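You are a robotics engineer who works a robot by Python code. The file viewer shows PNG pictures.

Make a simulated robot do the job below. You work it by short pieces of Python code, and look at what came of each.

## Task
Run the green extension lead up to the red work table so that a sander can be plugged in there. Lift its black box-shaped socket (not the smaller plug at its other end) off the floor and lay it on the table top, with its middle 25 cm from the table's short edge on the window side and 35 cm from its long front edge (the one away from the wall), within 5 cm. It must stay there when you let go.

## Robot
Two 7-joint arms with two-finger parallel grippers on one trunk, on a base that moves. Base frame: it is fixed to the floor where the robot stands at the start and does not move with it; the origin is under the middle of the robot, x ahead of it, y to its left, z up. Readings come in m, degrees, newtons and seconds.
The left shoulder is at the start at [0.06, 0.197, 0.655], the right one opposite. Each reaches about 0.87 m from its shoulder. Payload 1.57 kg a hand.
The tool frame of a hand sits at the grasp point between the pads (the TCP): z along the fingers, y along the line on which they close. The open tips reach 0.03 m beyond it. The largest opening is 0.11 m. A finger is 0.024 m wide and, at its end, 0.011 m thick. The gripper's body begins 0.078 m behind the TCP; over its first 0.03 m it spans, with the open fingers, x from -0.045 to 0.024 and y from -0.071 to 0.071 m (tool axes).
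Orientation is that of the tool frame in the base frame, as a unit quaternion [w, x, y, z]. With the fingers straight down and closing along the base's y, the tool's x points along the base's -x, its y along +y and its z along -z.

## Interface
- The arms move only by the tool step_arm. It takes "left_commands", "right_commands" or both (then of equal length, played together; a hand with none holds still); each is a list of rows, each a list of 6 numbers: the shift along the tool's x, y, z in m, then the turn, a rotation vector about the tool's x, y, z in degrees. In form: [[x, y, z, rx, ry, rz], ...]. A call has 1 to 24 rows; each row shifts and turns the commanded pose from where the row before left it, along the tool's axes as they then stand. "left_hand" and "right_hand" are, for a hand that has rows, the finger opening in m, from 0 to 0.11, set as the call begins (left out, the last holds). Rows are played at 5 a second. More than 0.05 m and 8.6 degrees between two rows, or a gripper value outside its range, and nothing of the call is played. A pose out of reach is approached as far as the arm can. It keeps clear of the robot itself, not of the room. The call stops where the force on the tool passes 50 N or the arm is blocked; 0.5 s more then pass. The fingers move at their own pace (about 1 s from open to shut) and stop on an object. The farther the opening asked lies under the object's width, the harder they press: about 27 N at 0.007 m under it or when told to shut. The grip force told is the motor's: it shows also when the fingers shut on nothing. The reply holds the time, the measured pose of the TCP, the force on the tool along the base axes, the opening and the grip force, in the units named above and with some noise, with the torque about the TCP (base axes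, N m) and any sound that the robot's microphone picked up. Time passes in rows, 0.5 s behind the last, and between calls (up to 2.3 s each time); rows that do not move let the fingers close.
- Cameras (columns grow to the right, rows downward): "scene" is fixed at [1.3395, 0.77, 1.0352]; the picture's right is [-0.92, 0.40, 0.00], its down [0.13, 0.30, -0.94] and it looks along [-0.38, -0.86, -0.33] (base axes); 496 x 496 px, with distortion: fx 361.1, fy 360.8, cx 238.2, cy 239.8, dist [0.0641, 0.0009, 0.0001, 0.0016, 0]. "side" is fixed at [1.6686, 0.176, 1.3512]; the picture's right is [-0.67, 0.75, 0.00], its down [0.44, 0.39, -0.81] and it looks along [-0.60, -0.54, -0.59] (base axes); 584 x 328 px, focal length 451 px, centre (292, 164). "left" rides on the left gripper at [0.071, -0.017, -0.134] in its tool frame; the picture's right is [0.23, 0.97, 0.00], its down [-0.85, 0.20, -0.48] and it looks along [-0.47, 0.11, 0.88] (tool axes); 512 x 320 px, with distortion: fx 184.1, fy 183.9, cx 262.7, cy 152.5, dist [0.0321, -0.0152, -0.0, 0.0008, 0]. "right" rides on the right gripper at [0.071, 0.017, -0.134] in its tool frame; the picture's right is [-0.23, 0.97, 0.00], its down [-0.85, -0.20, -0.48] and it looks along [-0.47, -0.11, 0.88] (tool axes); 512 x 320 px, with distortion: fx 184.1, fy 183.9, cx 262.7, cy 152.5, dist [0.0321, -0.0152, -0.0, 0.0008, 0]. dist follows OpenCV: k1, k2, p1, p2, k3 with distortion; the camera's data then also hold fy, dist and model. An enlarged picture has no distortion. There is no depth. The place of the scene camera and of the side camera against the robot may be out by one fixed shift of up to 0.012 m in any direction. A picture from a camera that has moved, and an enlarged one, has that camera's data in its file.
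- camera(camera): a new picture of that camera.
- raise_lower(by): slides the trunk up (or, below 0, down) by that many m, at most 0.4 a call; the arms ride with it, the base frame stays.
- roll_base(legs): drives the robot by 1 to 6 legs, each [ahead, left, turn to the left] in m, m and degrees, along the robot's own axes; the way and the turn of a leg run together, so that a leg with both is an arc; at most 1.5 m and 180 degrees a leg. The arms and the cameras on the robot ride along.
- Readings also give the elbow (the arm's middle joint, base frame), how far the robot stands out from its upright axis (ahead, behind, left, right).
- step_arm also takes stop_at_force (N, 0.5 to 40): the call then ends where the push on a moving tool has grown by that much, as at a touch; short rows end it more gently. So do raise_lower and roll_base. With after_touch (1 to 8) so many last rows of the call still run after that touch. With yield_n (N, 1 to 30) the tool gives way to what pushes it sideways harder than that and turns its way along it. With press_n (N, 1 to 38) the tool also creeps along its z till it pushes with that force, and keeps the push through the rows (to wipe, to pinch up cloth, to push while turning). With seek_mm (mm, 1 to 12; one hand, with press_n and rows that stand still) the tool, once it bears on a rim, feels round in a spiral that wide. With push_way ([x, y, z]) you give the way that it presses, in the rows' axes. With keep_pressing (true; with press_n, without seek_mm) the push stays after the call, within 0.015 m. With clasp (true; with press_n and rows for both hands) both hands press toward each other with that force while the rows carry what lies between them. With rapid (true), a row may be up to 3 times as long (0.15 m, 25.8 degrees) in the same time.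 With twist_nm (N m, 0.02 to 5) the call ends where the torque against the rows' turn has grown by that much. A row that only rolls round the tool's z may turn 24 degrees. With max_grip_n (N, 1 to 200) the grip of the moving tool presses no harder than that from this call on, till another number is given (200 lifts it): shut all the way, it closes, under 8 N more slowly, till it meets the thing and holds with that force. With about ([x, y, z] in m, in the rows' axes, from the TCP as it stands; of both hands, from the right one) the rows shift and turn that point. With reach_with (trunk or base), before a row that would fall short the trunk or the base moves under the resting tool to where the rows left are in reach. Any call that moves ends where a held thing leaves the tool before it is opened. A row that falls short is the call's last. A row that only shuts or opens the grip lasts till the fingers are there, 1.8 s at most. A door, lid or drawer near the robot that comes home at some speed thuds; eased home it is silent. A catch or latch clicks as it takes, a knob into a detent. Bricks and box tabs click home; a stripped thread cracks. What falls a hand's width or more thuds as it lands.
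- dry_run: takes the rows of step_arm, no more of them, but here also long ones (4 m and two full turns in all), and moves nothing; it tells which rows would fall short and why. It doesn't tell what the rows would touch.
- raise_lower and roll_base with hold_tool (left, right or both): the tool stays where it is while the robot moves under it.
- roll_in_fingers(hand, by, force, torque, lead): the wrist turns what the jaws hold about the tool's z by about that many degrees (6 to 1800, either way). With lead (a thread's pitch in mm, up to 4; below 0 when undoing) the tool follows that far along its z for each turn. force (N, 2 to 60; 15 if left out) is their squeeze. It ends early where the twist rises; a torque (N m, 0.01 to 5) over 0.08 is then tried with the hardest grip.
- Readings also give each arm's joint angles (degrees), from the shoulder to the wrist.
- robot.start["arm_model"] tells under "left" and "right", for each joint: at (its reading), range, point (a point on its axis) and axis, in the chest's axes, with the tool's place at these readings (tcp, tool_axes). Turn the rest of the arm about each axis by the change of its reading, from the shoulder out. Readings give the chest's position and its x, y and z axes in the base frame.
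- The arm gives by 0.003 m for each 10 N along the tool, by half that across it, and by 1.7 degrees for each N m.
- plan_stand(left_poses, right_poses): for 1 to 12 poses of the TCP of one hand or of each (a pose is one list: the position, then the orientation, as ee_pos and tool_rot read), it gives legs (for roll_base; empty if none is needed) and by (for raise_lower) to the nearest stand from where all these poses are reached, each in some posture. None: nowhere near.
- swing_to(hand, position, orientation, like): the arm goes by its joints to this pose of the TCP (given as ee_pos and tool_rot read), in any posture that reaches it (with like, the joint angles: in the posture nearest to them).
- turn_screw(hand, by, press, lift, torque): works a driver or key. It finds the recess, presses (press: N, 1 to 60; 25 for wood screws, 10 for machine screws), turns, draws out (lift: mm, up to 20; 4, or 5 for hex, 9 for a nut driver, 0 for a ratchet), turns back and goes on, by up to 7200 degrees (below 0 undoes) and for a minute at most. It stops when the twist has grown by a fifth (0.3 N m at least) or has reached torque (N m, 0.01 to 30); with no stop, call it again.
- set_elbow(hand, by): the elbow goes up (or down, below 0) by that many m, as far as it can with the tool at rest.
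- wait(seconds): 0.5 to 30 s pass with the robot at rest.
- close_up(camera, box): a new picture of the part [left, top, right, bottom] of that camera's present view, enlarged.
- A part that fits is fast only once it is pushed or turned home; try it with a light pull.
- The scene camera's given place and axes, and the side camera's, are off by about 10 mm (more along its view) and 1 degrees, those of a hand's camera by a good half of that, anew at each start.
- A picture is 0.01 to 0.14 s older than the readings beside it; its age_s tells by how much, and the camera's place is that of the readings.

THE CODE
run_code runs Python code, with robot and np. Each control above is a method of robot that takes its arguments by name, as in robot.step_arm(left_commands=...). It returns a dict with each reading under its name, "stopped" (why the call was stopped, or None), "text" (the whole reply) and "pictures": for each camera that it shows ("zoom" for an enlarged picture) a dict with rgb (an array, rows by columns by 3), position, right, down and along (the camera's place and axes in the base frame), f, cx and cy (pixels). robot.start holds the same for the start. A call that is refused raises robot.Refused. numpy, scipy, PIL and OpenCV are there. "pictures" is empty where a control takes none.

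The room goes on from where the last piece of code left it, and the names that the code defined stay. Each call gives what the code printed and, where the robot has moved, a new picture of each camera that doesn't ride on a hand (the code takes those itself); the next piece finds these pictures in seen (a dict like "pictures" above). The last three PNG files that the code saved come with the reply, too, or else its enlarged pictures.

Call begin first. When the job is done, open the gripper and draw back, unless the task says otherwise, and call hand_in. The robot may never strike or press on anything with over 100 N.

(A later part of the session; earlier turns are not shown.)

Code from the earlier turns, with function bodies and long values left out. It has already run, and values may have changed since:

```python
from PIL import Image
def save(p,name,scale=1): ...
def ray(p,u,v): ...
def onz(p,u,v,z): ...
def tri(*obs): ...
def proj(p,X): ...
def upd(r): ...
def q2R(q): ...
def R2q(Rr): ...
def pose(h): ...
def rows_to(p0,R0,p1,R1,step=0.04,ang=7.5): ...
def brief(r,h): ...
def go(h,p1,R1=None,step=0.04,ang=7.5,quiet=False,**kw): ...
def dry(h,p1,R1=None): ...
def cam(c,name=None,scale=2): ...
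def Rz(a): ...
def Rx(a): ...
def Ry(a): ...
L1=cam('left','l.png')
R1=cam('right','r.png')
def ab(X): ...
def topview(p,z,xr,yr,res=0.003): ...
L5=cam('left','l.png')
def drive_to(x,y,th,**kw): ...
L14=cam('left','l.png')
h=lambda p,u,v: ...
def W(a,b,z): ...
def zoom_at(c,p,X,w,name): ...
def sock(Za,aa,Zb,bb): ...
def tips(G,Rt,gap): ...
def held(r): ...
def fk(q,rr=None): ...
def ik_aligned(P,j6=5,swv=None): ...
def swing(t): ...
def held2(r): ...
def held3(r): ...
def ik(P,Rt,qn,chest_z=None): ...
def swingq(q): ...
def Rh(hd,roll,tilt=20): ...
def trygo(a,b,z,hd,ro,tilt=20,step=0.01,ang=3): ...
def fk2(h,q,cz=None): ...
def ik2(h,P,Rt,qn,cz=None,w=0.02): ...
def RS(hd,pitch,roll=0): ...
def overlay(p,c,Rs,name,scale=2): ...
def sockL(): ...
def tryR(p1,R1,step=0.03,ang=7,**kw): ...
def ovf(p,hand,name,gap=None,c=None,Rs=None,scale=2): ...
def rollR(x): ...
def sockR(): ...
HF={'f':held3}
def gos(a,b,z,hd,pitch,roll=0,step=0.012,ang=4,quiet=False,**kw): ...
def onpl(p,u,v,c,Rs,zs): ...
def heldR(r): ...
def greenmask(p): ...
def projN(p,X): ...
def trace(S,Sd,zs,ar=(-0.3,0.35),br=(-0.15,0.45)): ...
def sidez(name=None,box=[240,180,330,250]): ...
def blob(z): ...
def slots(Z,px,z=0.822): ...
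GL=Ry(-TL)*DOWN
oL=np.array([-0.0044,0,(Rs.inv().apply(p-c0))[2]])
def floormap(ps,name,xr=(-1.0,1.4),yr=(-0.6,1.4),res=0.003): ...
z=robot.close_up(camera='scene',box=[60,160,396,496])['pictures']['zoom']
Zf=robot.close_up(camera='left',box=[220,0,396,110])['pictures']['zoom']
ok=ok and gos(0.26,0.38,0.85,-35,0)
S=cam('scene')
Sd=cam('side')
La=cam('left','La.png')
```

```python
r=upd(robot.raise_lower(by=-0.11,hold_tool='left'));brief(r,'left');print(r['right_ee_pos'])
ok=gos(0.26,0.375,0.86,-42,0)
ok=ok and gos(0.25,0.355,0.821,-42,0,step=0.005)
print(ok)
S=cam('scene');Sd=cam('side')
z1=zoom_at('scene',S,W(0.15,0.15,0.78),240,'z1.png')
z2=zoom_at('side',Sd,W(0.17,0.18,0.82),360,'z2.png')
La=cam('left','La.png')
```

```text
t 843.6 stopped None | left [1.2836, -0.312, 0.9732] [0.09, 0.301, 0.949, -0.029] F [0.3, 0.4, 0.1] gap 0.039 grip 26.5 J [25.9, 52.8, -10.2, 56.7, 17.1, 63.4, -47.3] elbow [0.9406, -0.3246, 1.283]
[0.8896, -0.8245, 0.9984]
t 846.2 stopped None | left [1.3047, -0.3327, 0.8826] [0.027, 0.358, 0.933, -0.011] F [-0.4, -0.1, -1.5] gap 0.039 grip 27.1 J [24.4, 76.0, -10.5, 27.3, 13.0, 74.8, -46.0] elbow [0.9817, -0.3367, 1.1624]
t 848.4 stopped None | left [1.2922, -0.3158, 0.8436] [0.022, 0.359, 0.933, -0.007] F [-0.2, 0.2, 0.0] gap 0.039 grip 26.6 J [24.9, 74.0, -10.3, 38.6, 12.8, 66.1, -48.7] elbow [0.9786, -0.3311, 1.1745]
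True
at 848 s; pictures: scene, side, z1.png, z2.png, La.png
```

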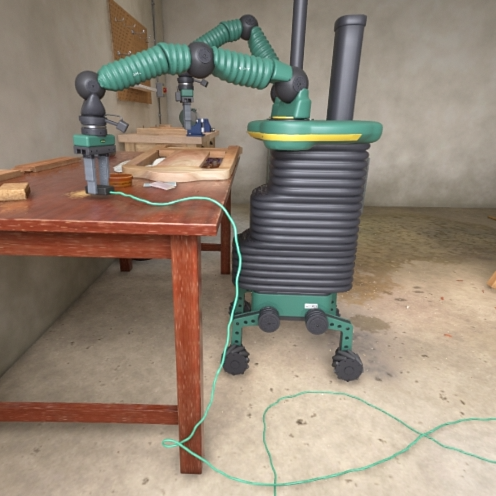

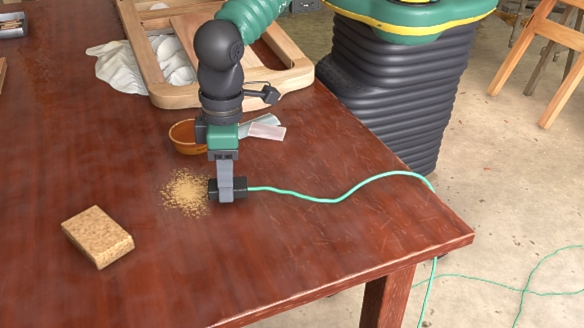

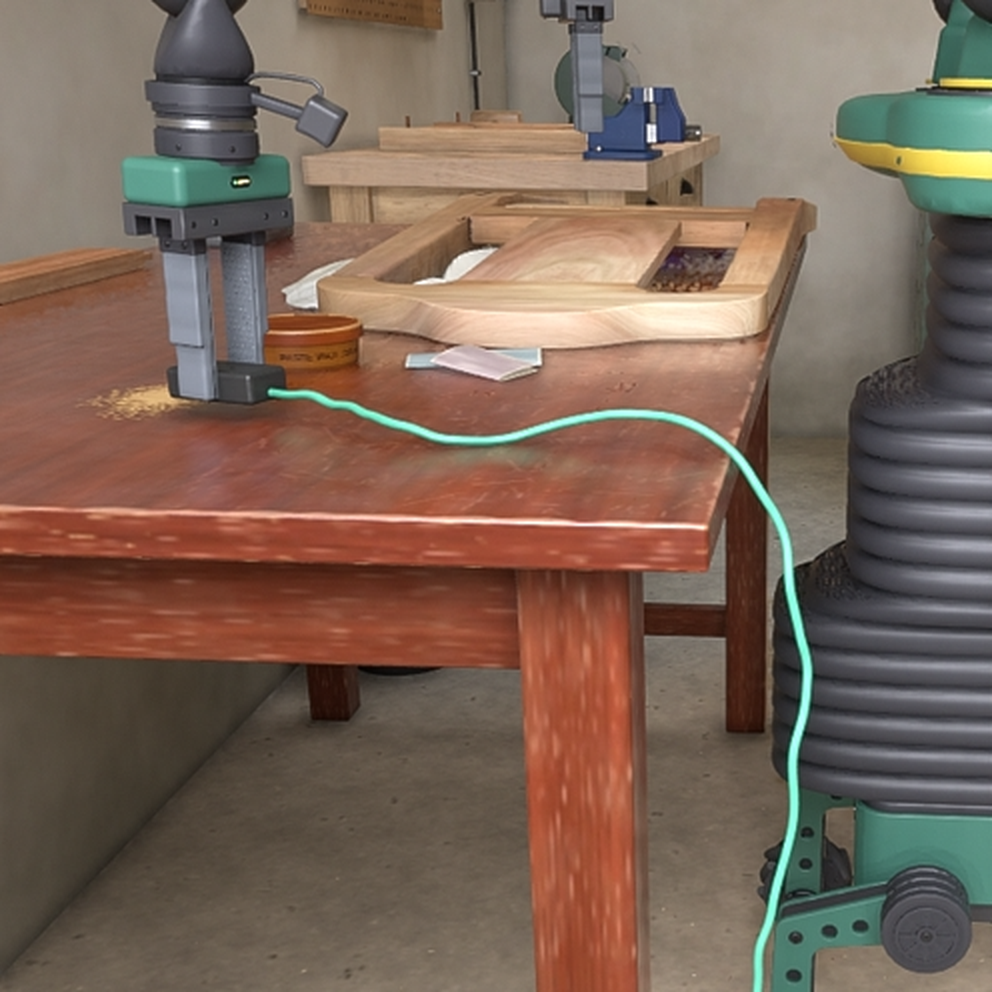

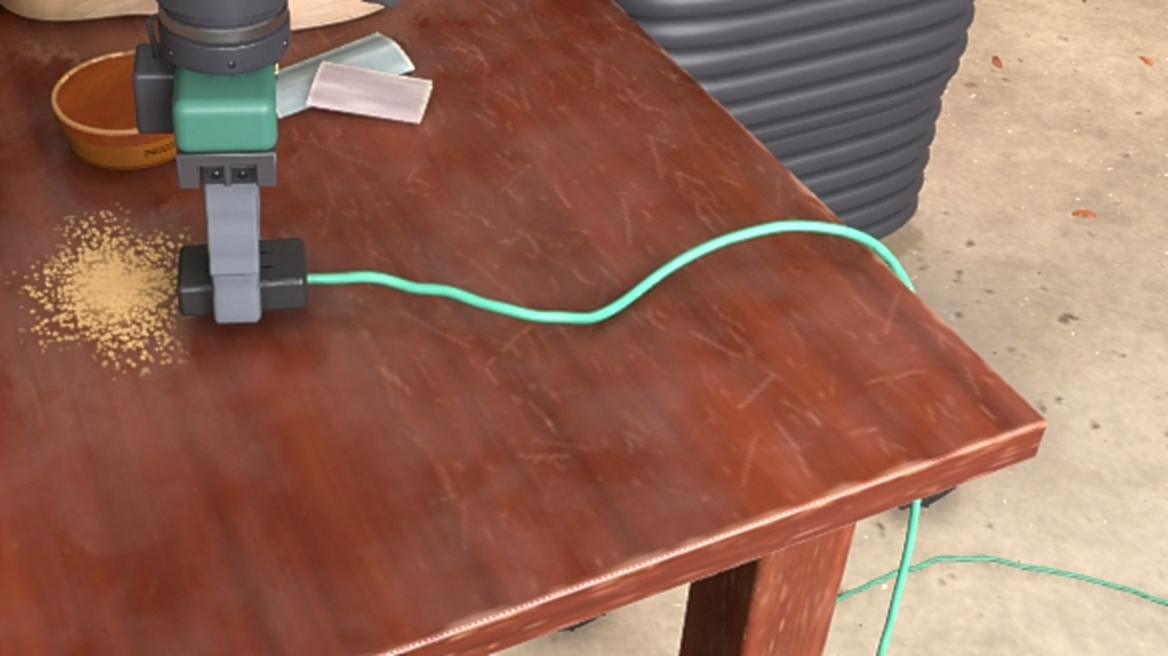

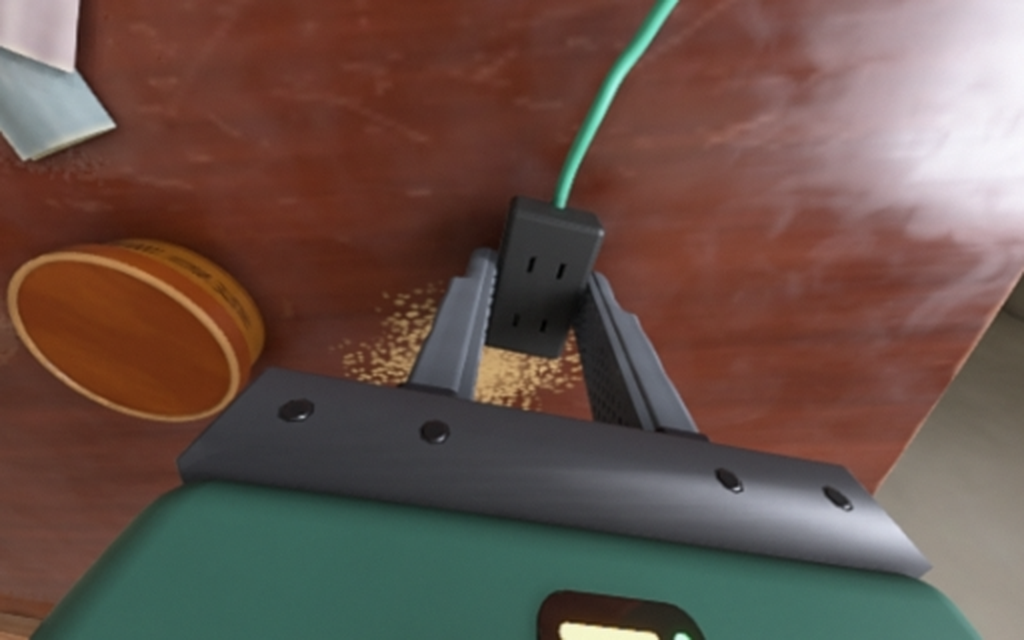

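```python
Rs=RS(-42,0)
r=go('left',W(0.25,0.352,0.8085)+Rs.apply(oL),Rs*GL,step=0.002,stop_at_force=2.5)
c,R_=sockL();print(ab(c),c[2],R_.as_euler('ZYX',degrees=True))
La=cam('left');Z0=zoom_at('left',La,c,150,'Z0.png')
r=upd(robot.step_arm(left_commands=[[0]*6]*3,left_hand=0.0365));brief(r,'left')
r=upd(robot.step_arm(left_commands=[[0]*6]*3,left_hand=0.0415));brief(r,'left')
La=cam('left');Za=zoom_at('left',La,c,150,'Za.png')
Sd=cam('side');z2=zoom_at('side',Sd,W(0.17,0.18,0.82),360,'z2.png')
```

```text
t 850.5 stopped stopped in row 7 (left hand): the force on the tool changed by as much as was asked; the commanded pose now lies on the row's line, as far along as the tool got | left [1.2904, -0.3145, 0.8346] [0.022, 0.359, 0.933, -0.008] F [-0.2, -0.5, 0.3] gap 0.039 grip 27.4 J [25.0, 74.3, -10.1, 39.8, 12.9, 64.6, -49.1] elbow [0.9827, -0.3301, 1.1694]
[0.2497 0.3536] 0.8112712714505499 [-42.09     0.3176   0.0497]
t 851.2 stopped None | left [1.2902, -0.3145, 0.8344] [0.023, 0.359, 0.933, -0.01] F [-0.3, 0.7, -1.1] gap 0.0394 grip 11.2 J [25.1, 74.1, -9.9, 40.2, 13.0, 64.2, -49.3] elbow [0.9804, -0.3297, 1.171]
t 852.0 stopped None | left [1.29, -0.3144, 0.8344] [0.023, 0.359, 0.933, -0.011] F [-0.8, -0.2, 0.1] gap 0.0417 grip 0.2 J [25.2, 74.2, -9.9, 40.0, 13.0, 64.5, -49.3] elbow [0.98, -0.3341, 1.1732]
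at 853 s; pictures: scene, side, Z0.png, Za.png, z2.png
```

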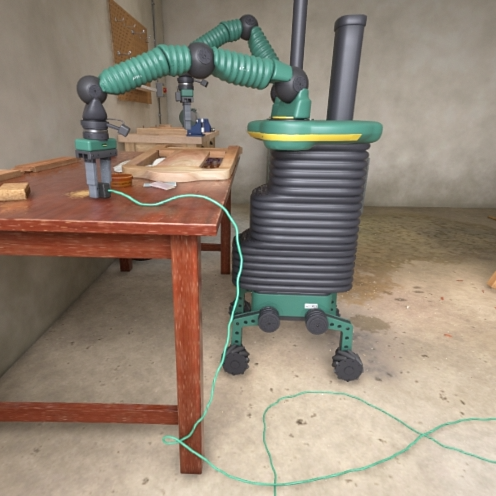

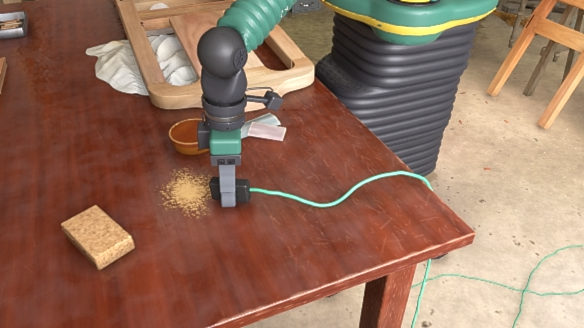

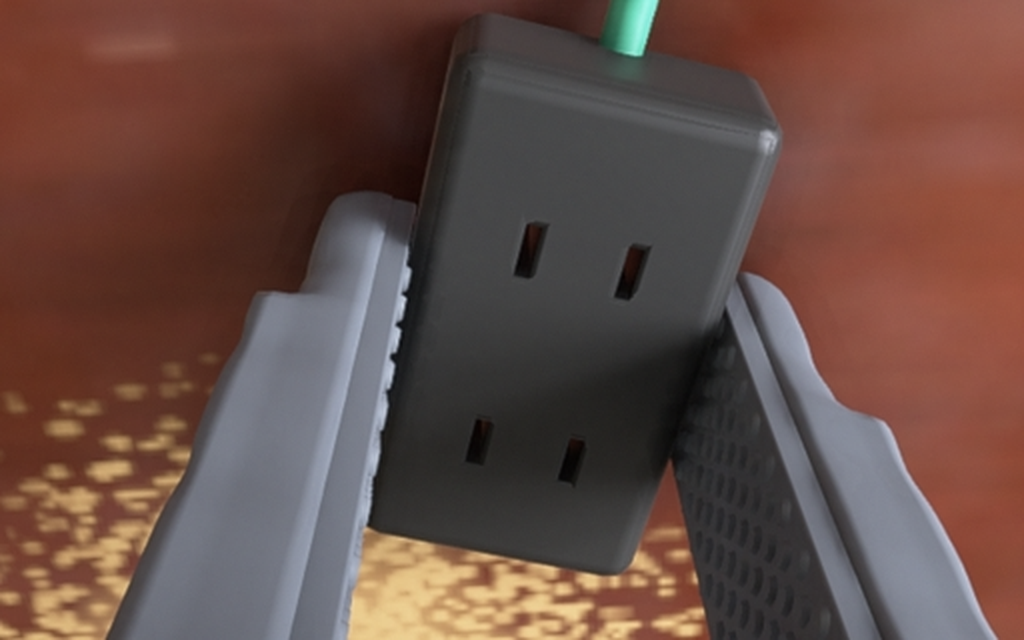

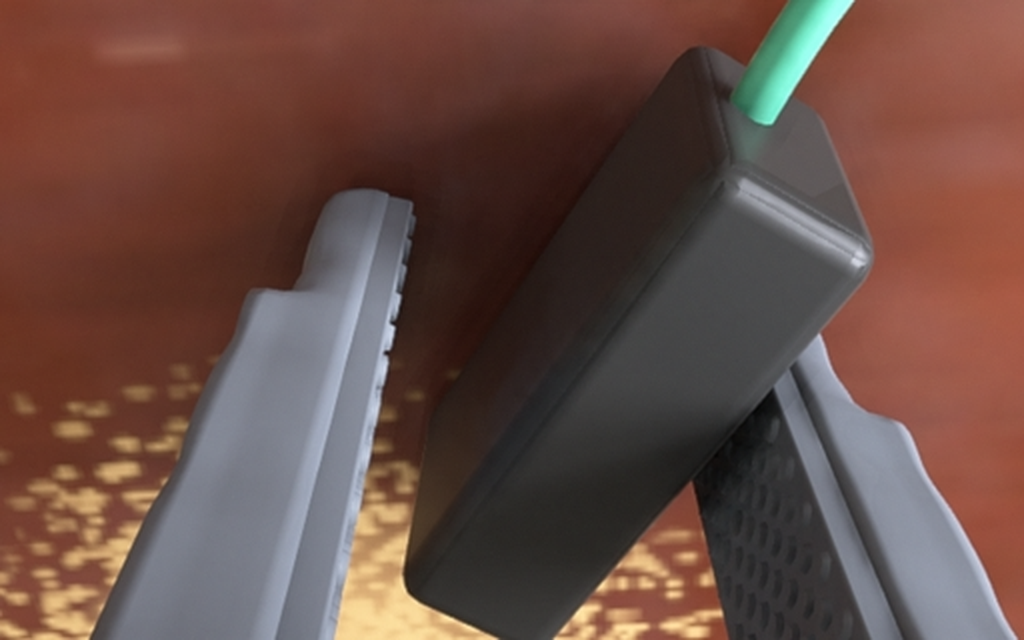

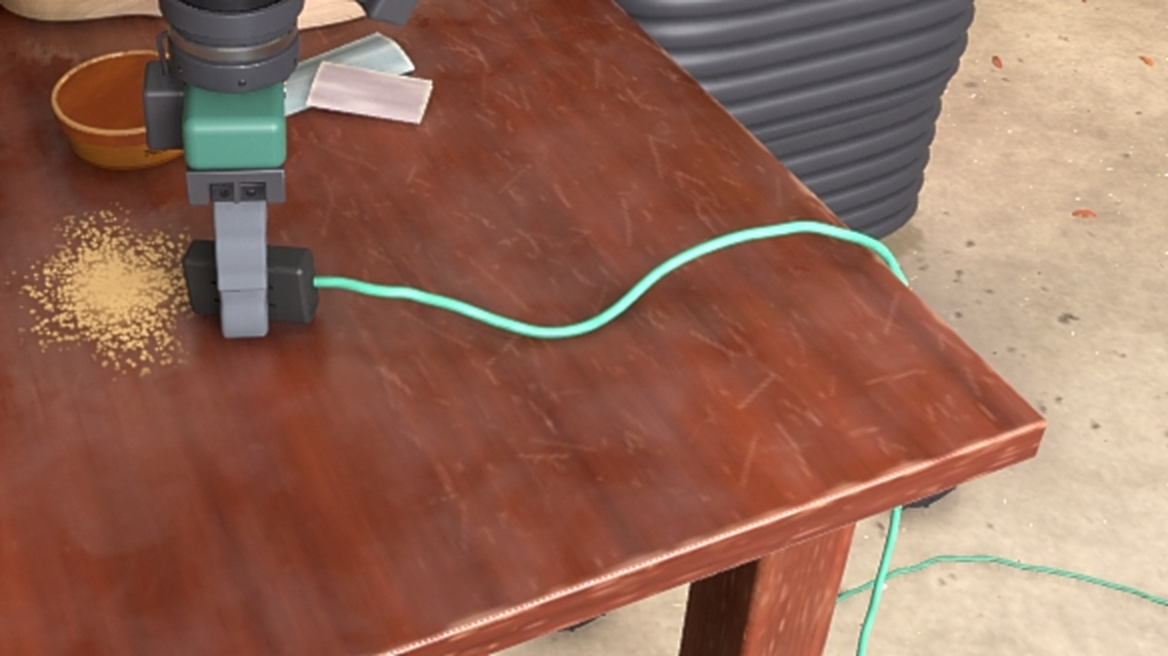

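```python
o=floormap([L5,L1,R1,robot.start['pictures']['scene']],'f',xr=(-0.3,1.0),yr=(-0.15,0.95),res=0.0016)
Image.fromarray(np.vstack([np.hstack(o[:2]),np.hstack(o[2:])])).save('f.png')
pL,RLc=pose('left');Rs=RS(-42.1,0)
Q=[onz(Za,u/2,v/2,0.840) for u,v in [(720,168),(875,255),(402,585)]]
for q in Q: print(np.round(Rs.inv().apply(q-pL),4))
Qb=[onz(Za,u/2,v/2,0.800) for u,v in [(690,42),(435,405),(828,112)]]
for q in Qb: print('bottom',np.round(Rs.inv().apply(q-pL),4))
try:
    import mujoco;print('mujoco')
except Exception as e: print(e)
try:
    import numba;print('numba')
except Exception as e: print(e)
```

```text
[-0.0343  0.0138  0.0056]
[-0.0287  0.0332  0.0056]
[ 0.0292 -0.0083  0.0056]
bottom [-0.0362  0.0142 -0.0344]
bottom [ 0.0267 -0.0073 -0.0344]
bottom [-0.0315  0.035  -0.0344]
mujoco
No module named 'numba'
at 853 s; pictures: f.png
```

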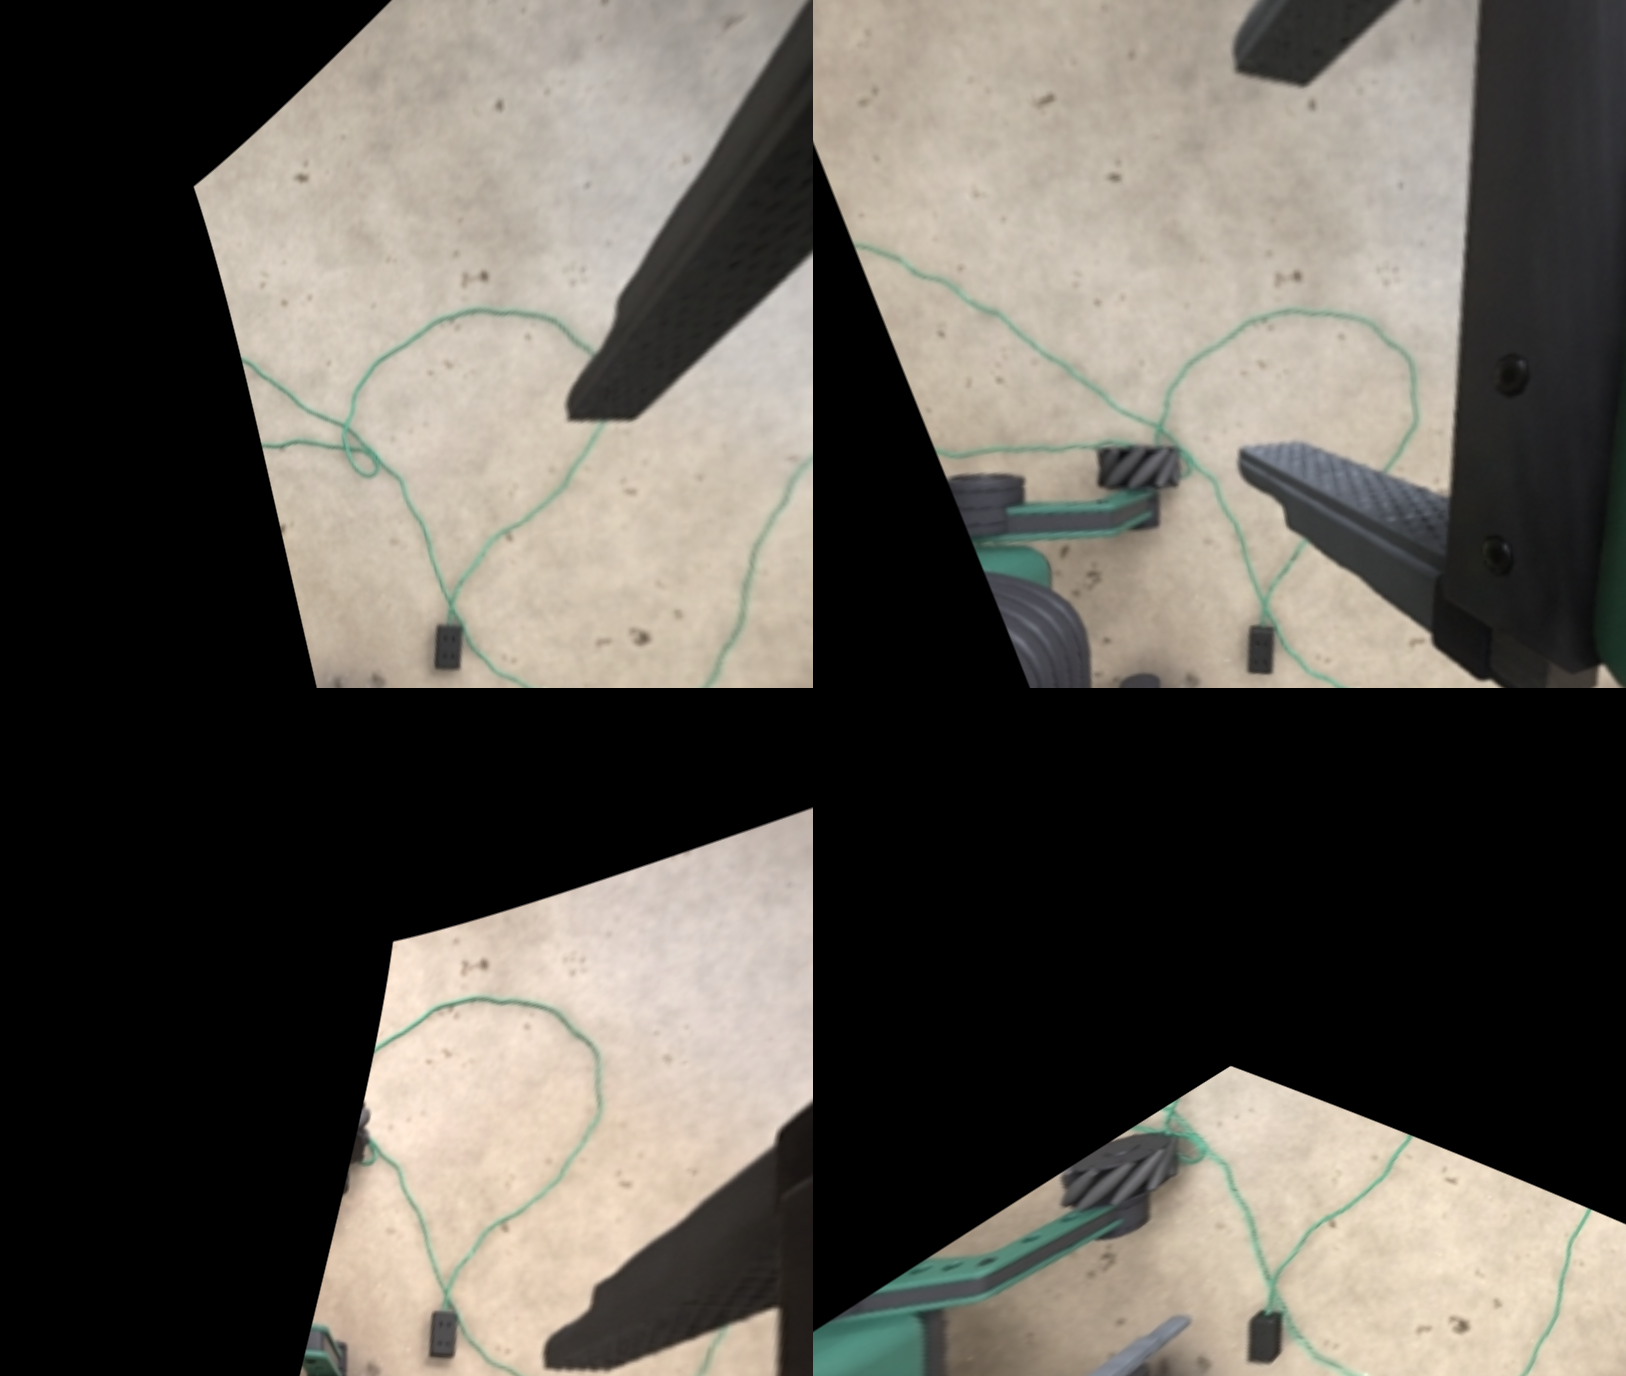

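```python
pL,RLc=pose('left');Rs0=RS(-42.1,0)
c0=pL+Rs0.apply([0.003,0.0065,0]);c0[2]=0.8203
Rs=RS(-59,0);oL=np.array([-0.003,0,0.0145])
r=go('left',c0+Rs.apply(oL),Rs*GL,step=0.002,ang=2.5)
La=cam('left');Z0=zoom_at('left',La,c0,170,'Z0.png')
r=upd(robot.step_arm(left_commands=[[0]*6]*6,left_hand=0.0));brief(r,'left');print(held3(r));HF['f']=held3
La=cam('left');Za=zoom_at('left',La,c0,170,'Za.png')
S=cam('scene');z1=zoom_at('scene',S,c0,70,'z1.png')
```

```text
t 854.9 stopped None | left [1.2933, -0.3087, 0.8351] [0.023, 0.49, 0.871, -0.014] F [0.1, -0.9, 0.2] gap 0.0417 grip 0.0 J [27.3, 77.3, -7.1, 33.3, 10.5, 68.3, -65.3] elbow [0.9839, -0.3217, 1.1546]
t 856.4 stopped None | left [1.2937, -0.309, 0.8351] [0.022, 0.49, 0.872, -0.012] F [0.2, -0.2, 1.1] gap 0.0214 grip 27.2 J [27.2, 77.5, -7.2, 32.9, 10.4, 68.5, -65.1] elbow [0.9804, -0.3224, 1.1529]
True
at 856 s; pictures: scene, side, Z0.png, Za.png, z1.png
```

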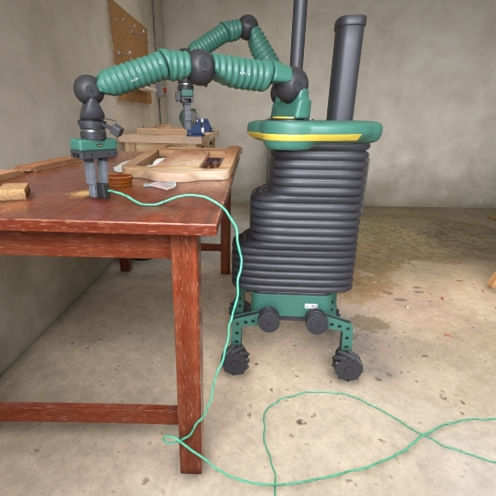

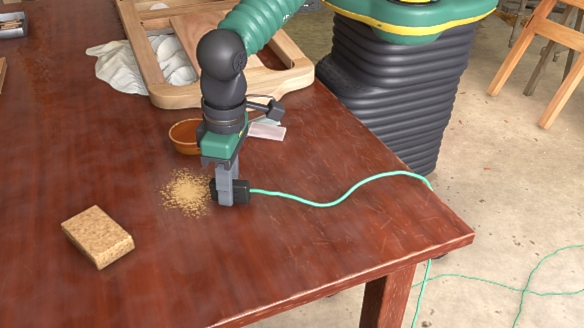

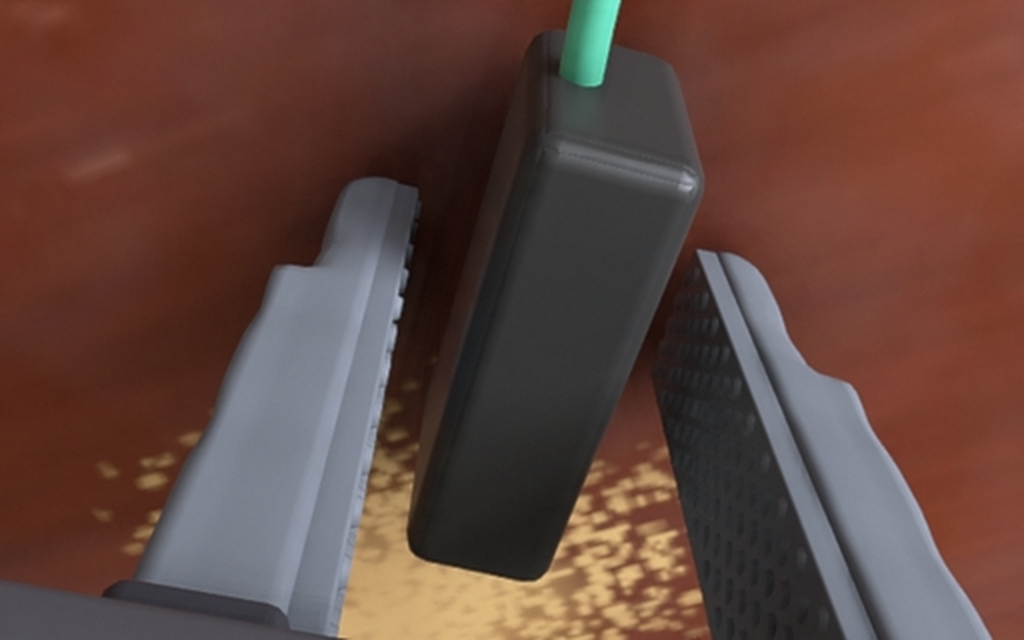

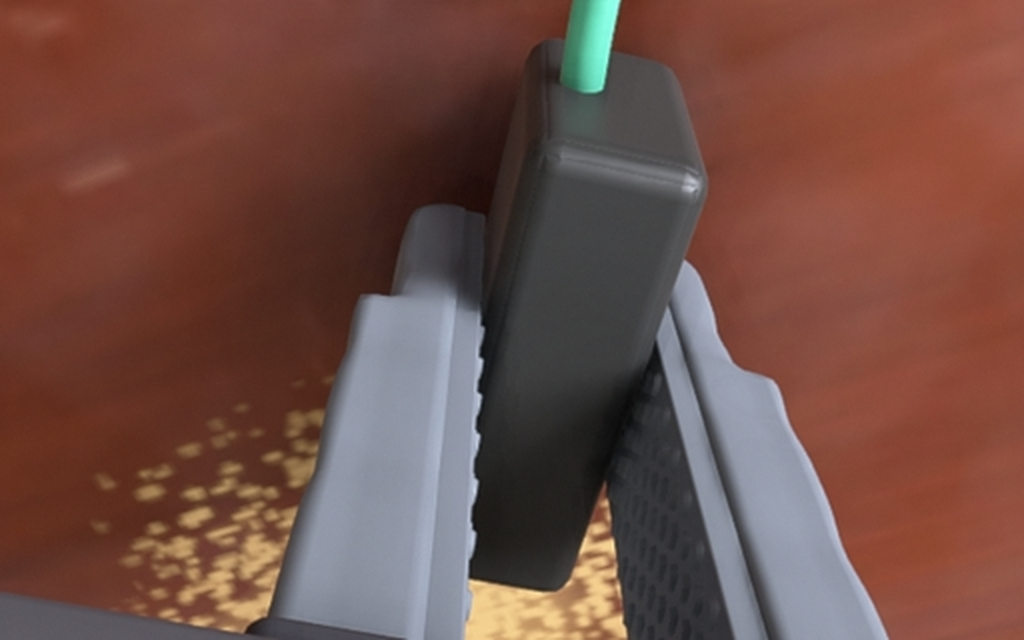

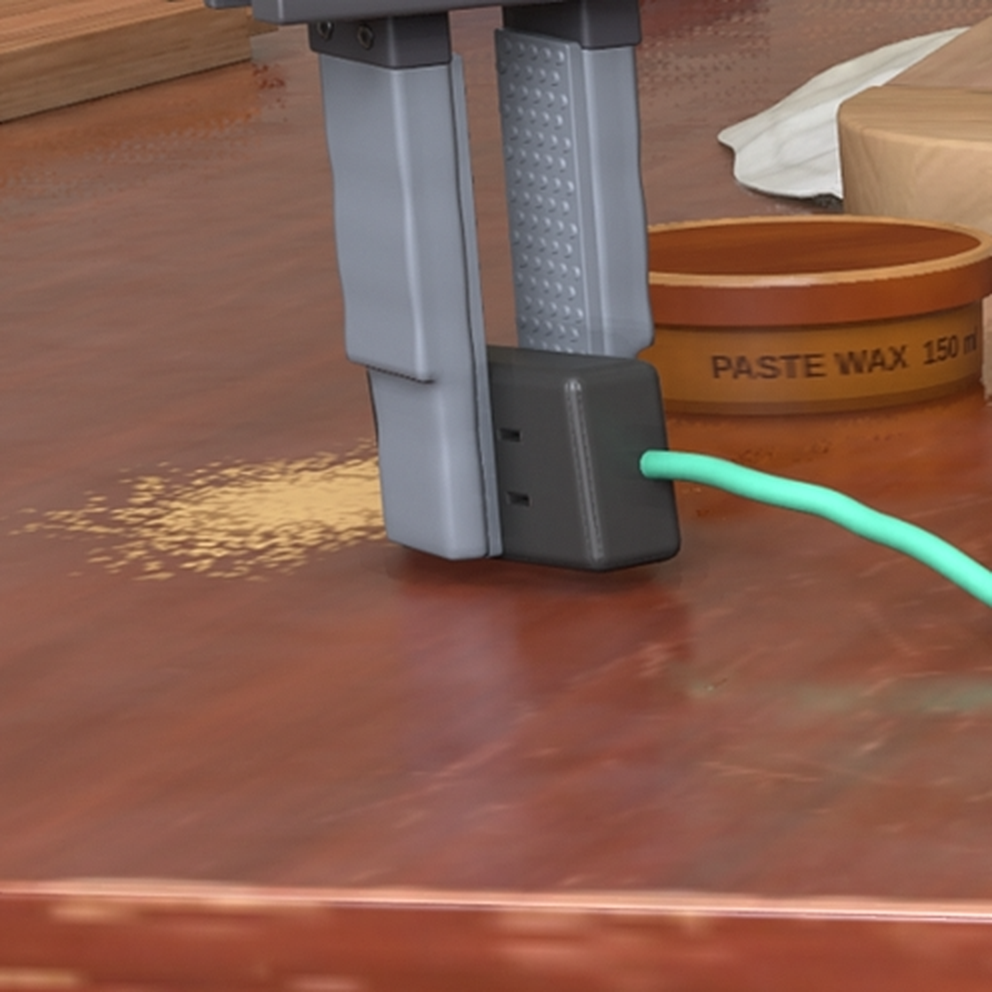

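```python
p,R_=pose('left');oL[2]=p[2]-0.8203;print(oL)
ok=gos(0.245,0.35,0.85,-57,0,step=0.006)
ok=ok and gos(0.23,0.30,0.96,-45,10)
if ok:
    r=upd(robot.raise_lower(by=0.11,hold_tool='left'));print(r['chest position'])
ok=ok and gos(0.18,0.17,1.10,-30,20,step=0.02)
ok=ok and gos(0.08,0.02,1.19,-10,25,step=0.02)
ok=ok and gos(-0.07,0.0,1.20,20,35,step=0.02)
ok=ok and gos(-0.19,0.08,1.20,40,52,step=0.02)
print(ok)
S=cam('scene');Sd=cam('side');trace(S,Sd,[0.7,0.8,0.9,1.0],br=(-0.25,0.4))
z=robot.close_up(camera='scene',box=[0,60,436,496])['pictures']['zoom'];save(z,'z1.png',2)
```

```text
[-0.003   0.      0.0148]
t 857.9 stopped None | left [1.2912, -0.3082, 0.8651] [0.025, 0.481, 0.877, -0.013] F [-0.8, -0.5, 0.4] gap 0.0214 grip 27.1 J [27.0, 72.1, -7.2, 38.2, 10.5, 68.4, -64.3] elbow [0.9782, -0.3243, 1.1841]
t 860.6 stopped None | left [1.2479, -0.2734, 0.9738] [0.102, 0.38, 0.918, -0.045] F [0.8, -0.7, -1.0] gap 0.0214 grip 27.0 J [33.4, 46.0, -5.1, 69.0, 16.8, 58.9, -63.6] elbow [0.9182, -0.2987, 1.3128]
[0.5353, -0.4827, 1.2301]
t 865.4 stopped None | left [1.1495, -0.1736, 1.1136] [0.194, 0.255, 0.946, -0.053] F [-0.1, -0.8, -1.0] gap 0.0214 grip 26.9 J [53.0, 26.7, -1.1, 99.2, 29.0, 45.1, -77.3] elbow [0.8256, -0.2553, 1.4909]
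t 868.0 stopped None | left [1.0535, -0.0206, 1.2031] [0.24, 0.083, 0.967, -0.021] F [-0.7, 0.4, -0.7] gap 0.0214 grip 27.1 J [69.2, 18.0, -9.7, 96.9, 33.6, 56.2, -78.8] elbow [0.7616, -0.2401, 1.515]
t 870.2 stopped None | left [1.0975, 0.1171, 1.2098] [0.322, -0.164, 0.931, 0.055] F [-0.5, -0.5, 0.1] gap 0.0214 grip 27.2 J [71.3, 30.4, -13.8, 81.5, 42.9, 43.8, -60.6] elbow [0.8007, -0.1923, 1.4801]
t 872.5 stopped None | left [1.2196, 0.1887, 1.2067] [0.432, -0.303, 0.834, 0.159] F [-0.4, 0.6, -1.9] gap 0.0214 grip 27.2 J [60.5, 47.9, -19.8, 62.7, 46.8, 20.3, -37.5] elbow [0.8763, -0.177, 1.4157]
True
0.7 -0.064 0.05 233.7
0.8 -0.092 0.074 0.0
0.9 -0.112 0.066 0.1
1.0 -0.128 0.074 0.0
at 873 s; pictures: scene, side, z1.png
```

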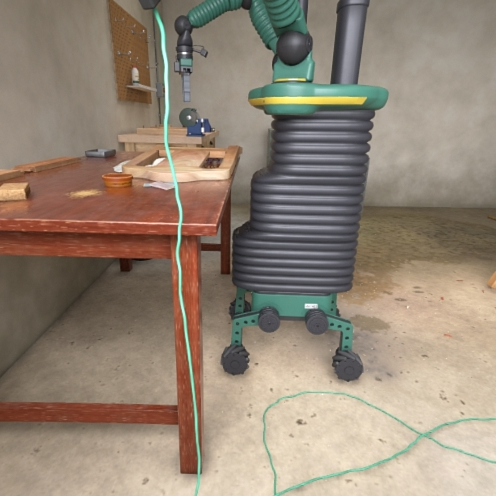

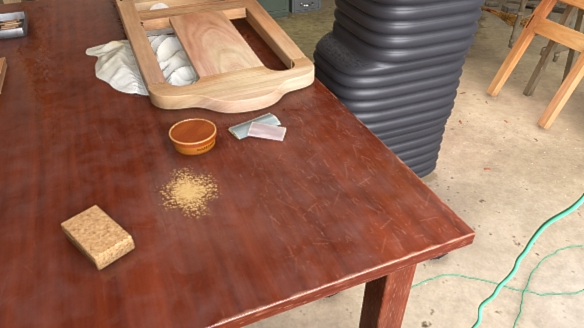

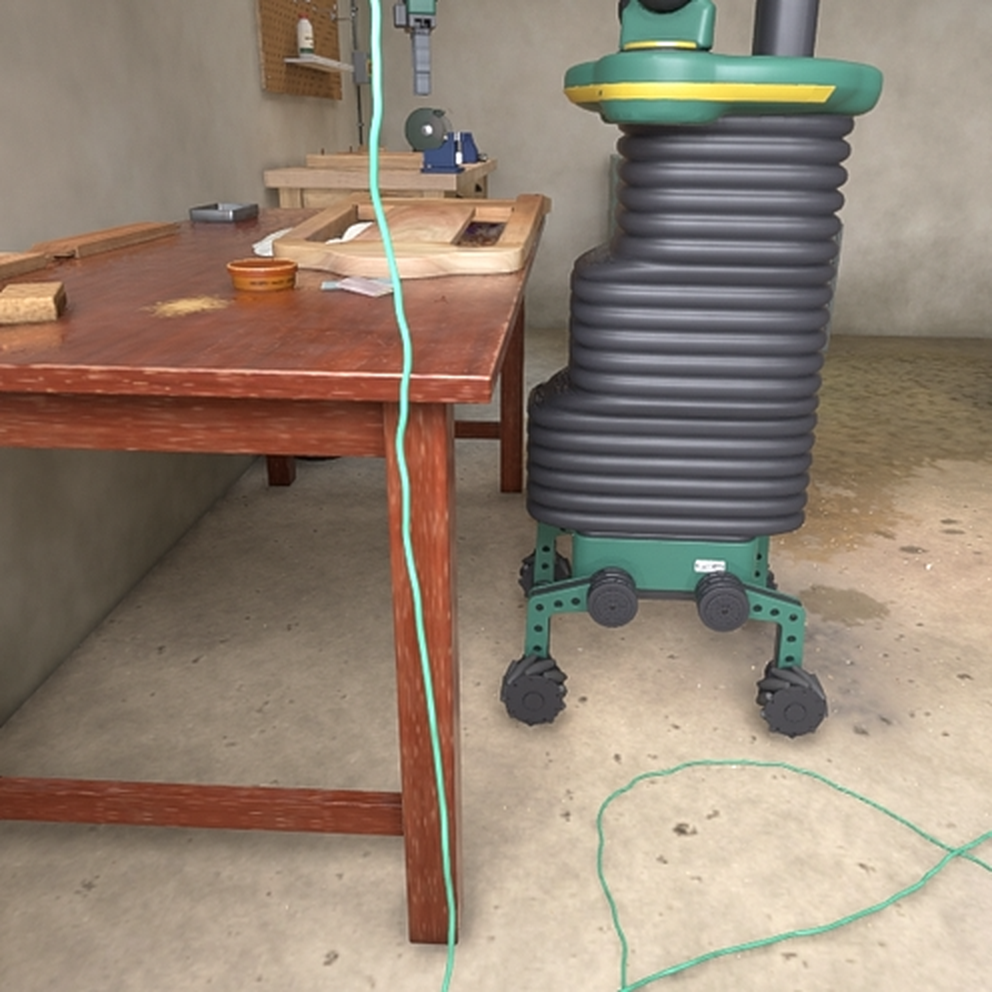

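```python
ok=gos(-0.17,0.21,1.10,38,55,step=0.015)
ok=ok and gos(-0.06,0.32,1.09,5,42,step=0.015)
ok=ok and gos(0.07,0.34,1.03,-40,22)
if ok:
    r=upd(robot.raise_lower(by=-0.11,hold_tool='left'));print(r['chest position'],r['right_ee_pos'],r['stopped'])
ok=ok and gos(0.18,0.355,0.94,-75,8)
ok=ok and gos(0.255,0.37,0.85,-92,0)
print(ok)
S=cam('scene');Sd=cam('side')
z=robot.close_up(camera='scene',box=[0,120,376,496])['pictures']['zoom'];save(z,'z1.png',2)
z2=zoom_at('side',Sd,W(0.15,0.28,0.82),300,'z2.png')
```

```text
t 875.7 stopped None | left [1.3301, 0.1139, 1.1049] [0.459, -0.284, 0.826, 0.16] F [0.0, 0.1, -1.8] gap 0.0214 grip 27.6 J [49.4, 64.2, -21.4, 53.7, 48.0, 7.8, -28.9] elbow [0.9393, -0.2016, 1.336]
t 878.3 stopped None | left [1.3811, -0.0229, 1.0999] [0.382, -0.04, 0.923, 0.013] F [0.7, -0.8, -1.3] gap 0.0214 grip 27.5 J [51.3, 68.2, -11.8, 35.8, 42.6, 39.5, -45.2] elbow [0.9434, -0.1989, 1.3142]
left hand would fall short: row 4, 5, 6, 7 (row 4: the arm is stretched; short by 0.008 m and 3.0 degrees; no clear posture reaches the last pose from here; it does with the base 0.071 m ahead and 0.071 to the left; it does with the tool turned by [21.0, -17.0, 13.0] degrees about the base axes; with reach_with the robot looks for a place from which the rows are in reach)
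False
at 878 s; pictures: scene, side, z1.png, z2.png
```

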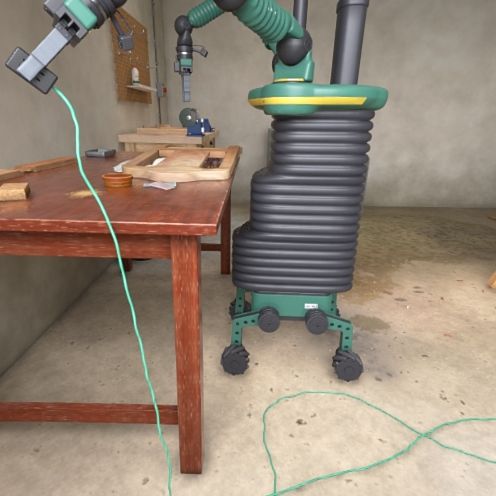

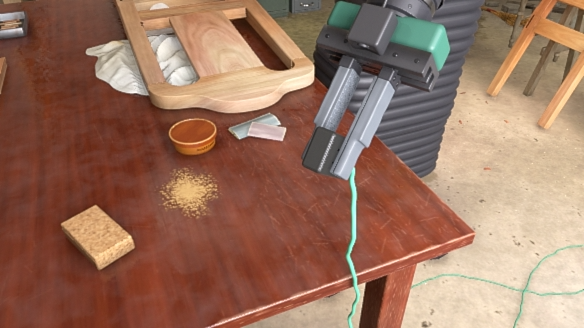

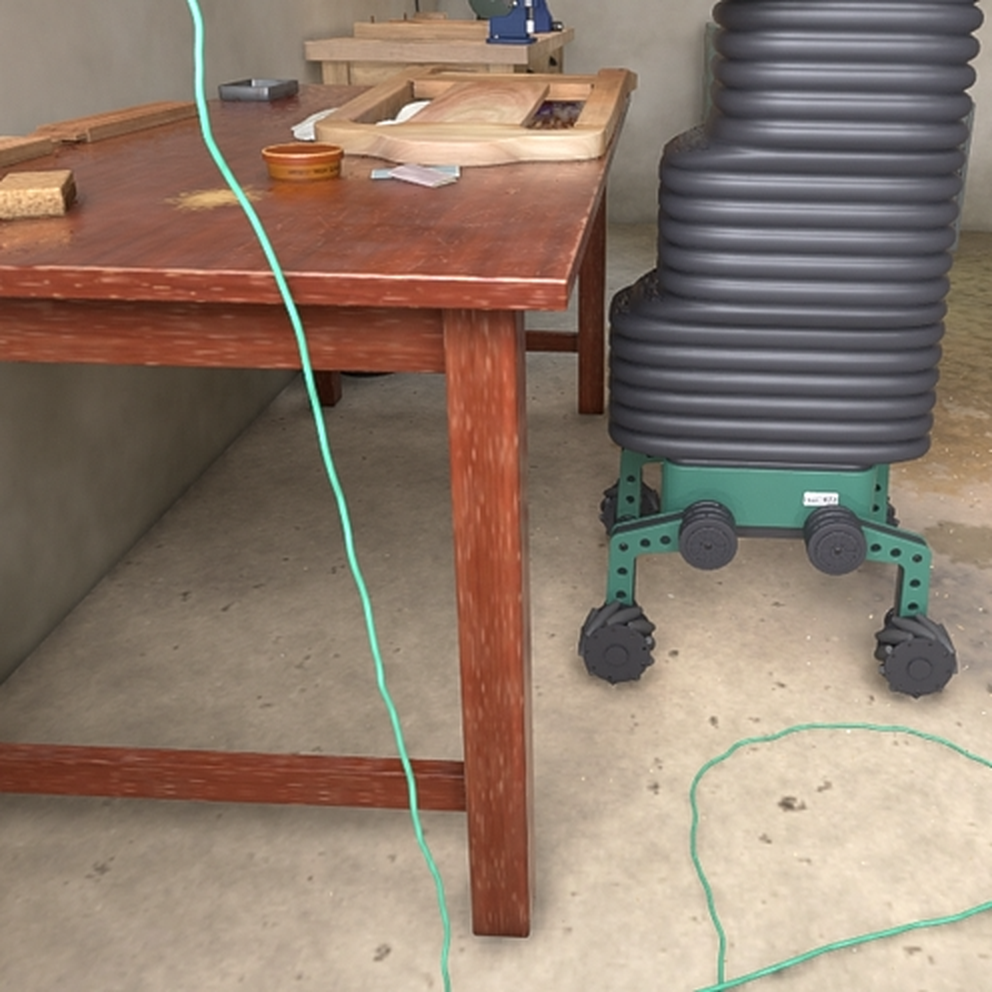

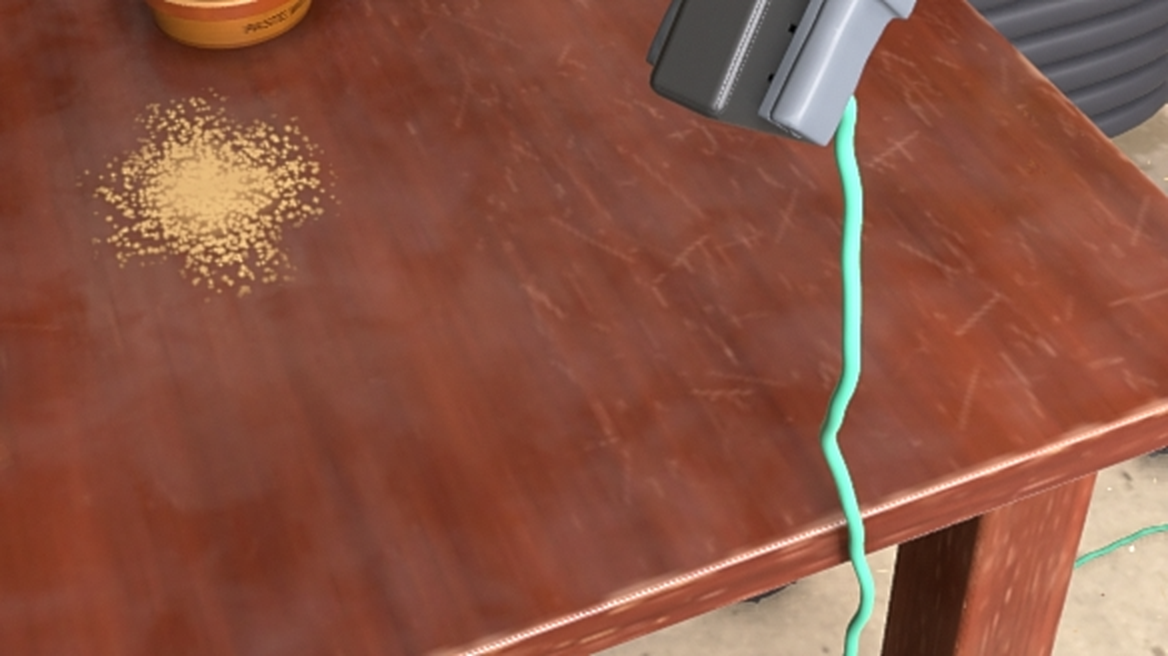

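```python
ok=gos(0.08,0.34,1.04,-15,28)
ok=ok and gos(0.18,0.355,0.97,-50,14)
if ok:
    r=upd(robot.raise_lower(by=-0.115,hold_tool='left'));print(r['chest position'],r['right_ee_pos'],r['stopped'])
ok=ok and gos(0.25,0.368,0.89,-80,3)
ok=ok and gos(0.265,0.372,0.835,-92,0,step=0.008)
print(ok)
S=cam('scene');Sd=cam('side')
z=robot.close_up(camera='scene',box=[0,120,376,496])['pictures']['zoom'];save(z,'z1.png',2)
z2=zoom_at('side',Sd,W(0.15,0.28,0.82),300,'z2.png')
La=cam('left','La.png')
```

```text
t 881.5 stopped None | left [1.3432, -0.1572, 1.0511] [0.264, 0.125, 0.956, -0.035] F [0.5, 0.3, -1.0] gap 0.0214 grip 26.9 J [42.8, 60.3, -8.8, 53.6, 35.7, 45.1, -55.2] elbow [0.9491, -0.244, 1.3518]
t 884.1 stopped None | left [1.3206, -0.2478, 0.984] [0.133, 0.419, 0.896, -0.061] F [1.0, 1.0, 0.2] gap 0.0214 grip 27.1 J [37.0, 74.6, -7.1, 32.9, 23.9, 66.1, -71.0] elbow [0.974, -0.2692, 1.2802]
[0.5352, -0.4825, 1.1158] [0.8895, -0.8223, 0.9944] None
left hand would fall short: row 4 (row 4: the arm is stretched; short by 0.026 m and 8.0 degrees; no clear posture reaches the last pose from here; it does with the base 0.1 m ahead and 0.0 to the left; it does with the tool turned by [3.0, -15.0, 2.0] degrees about the base axes; with reach_with the robot looks for a place from which the rows are in reach)
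False
at 887 s; pictures: scene, side, z1.png, z2.png, La.png
```

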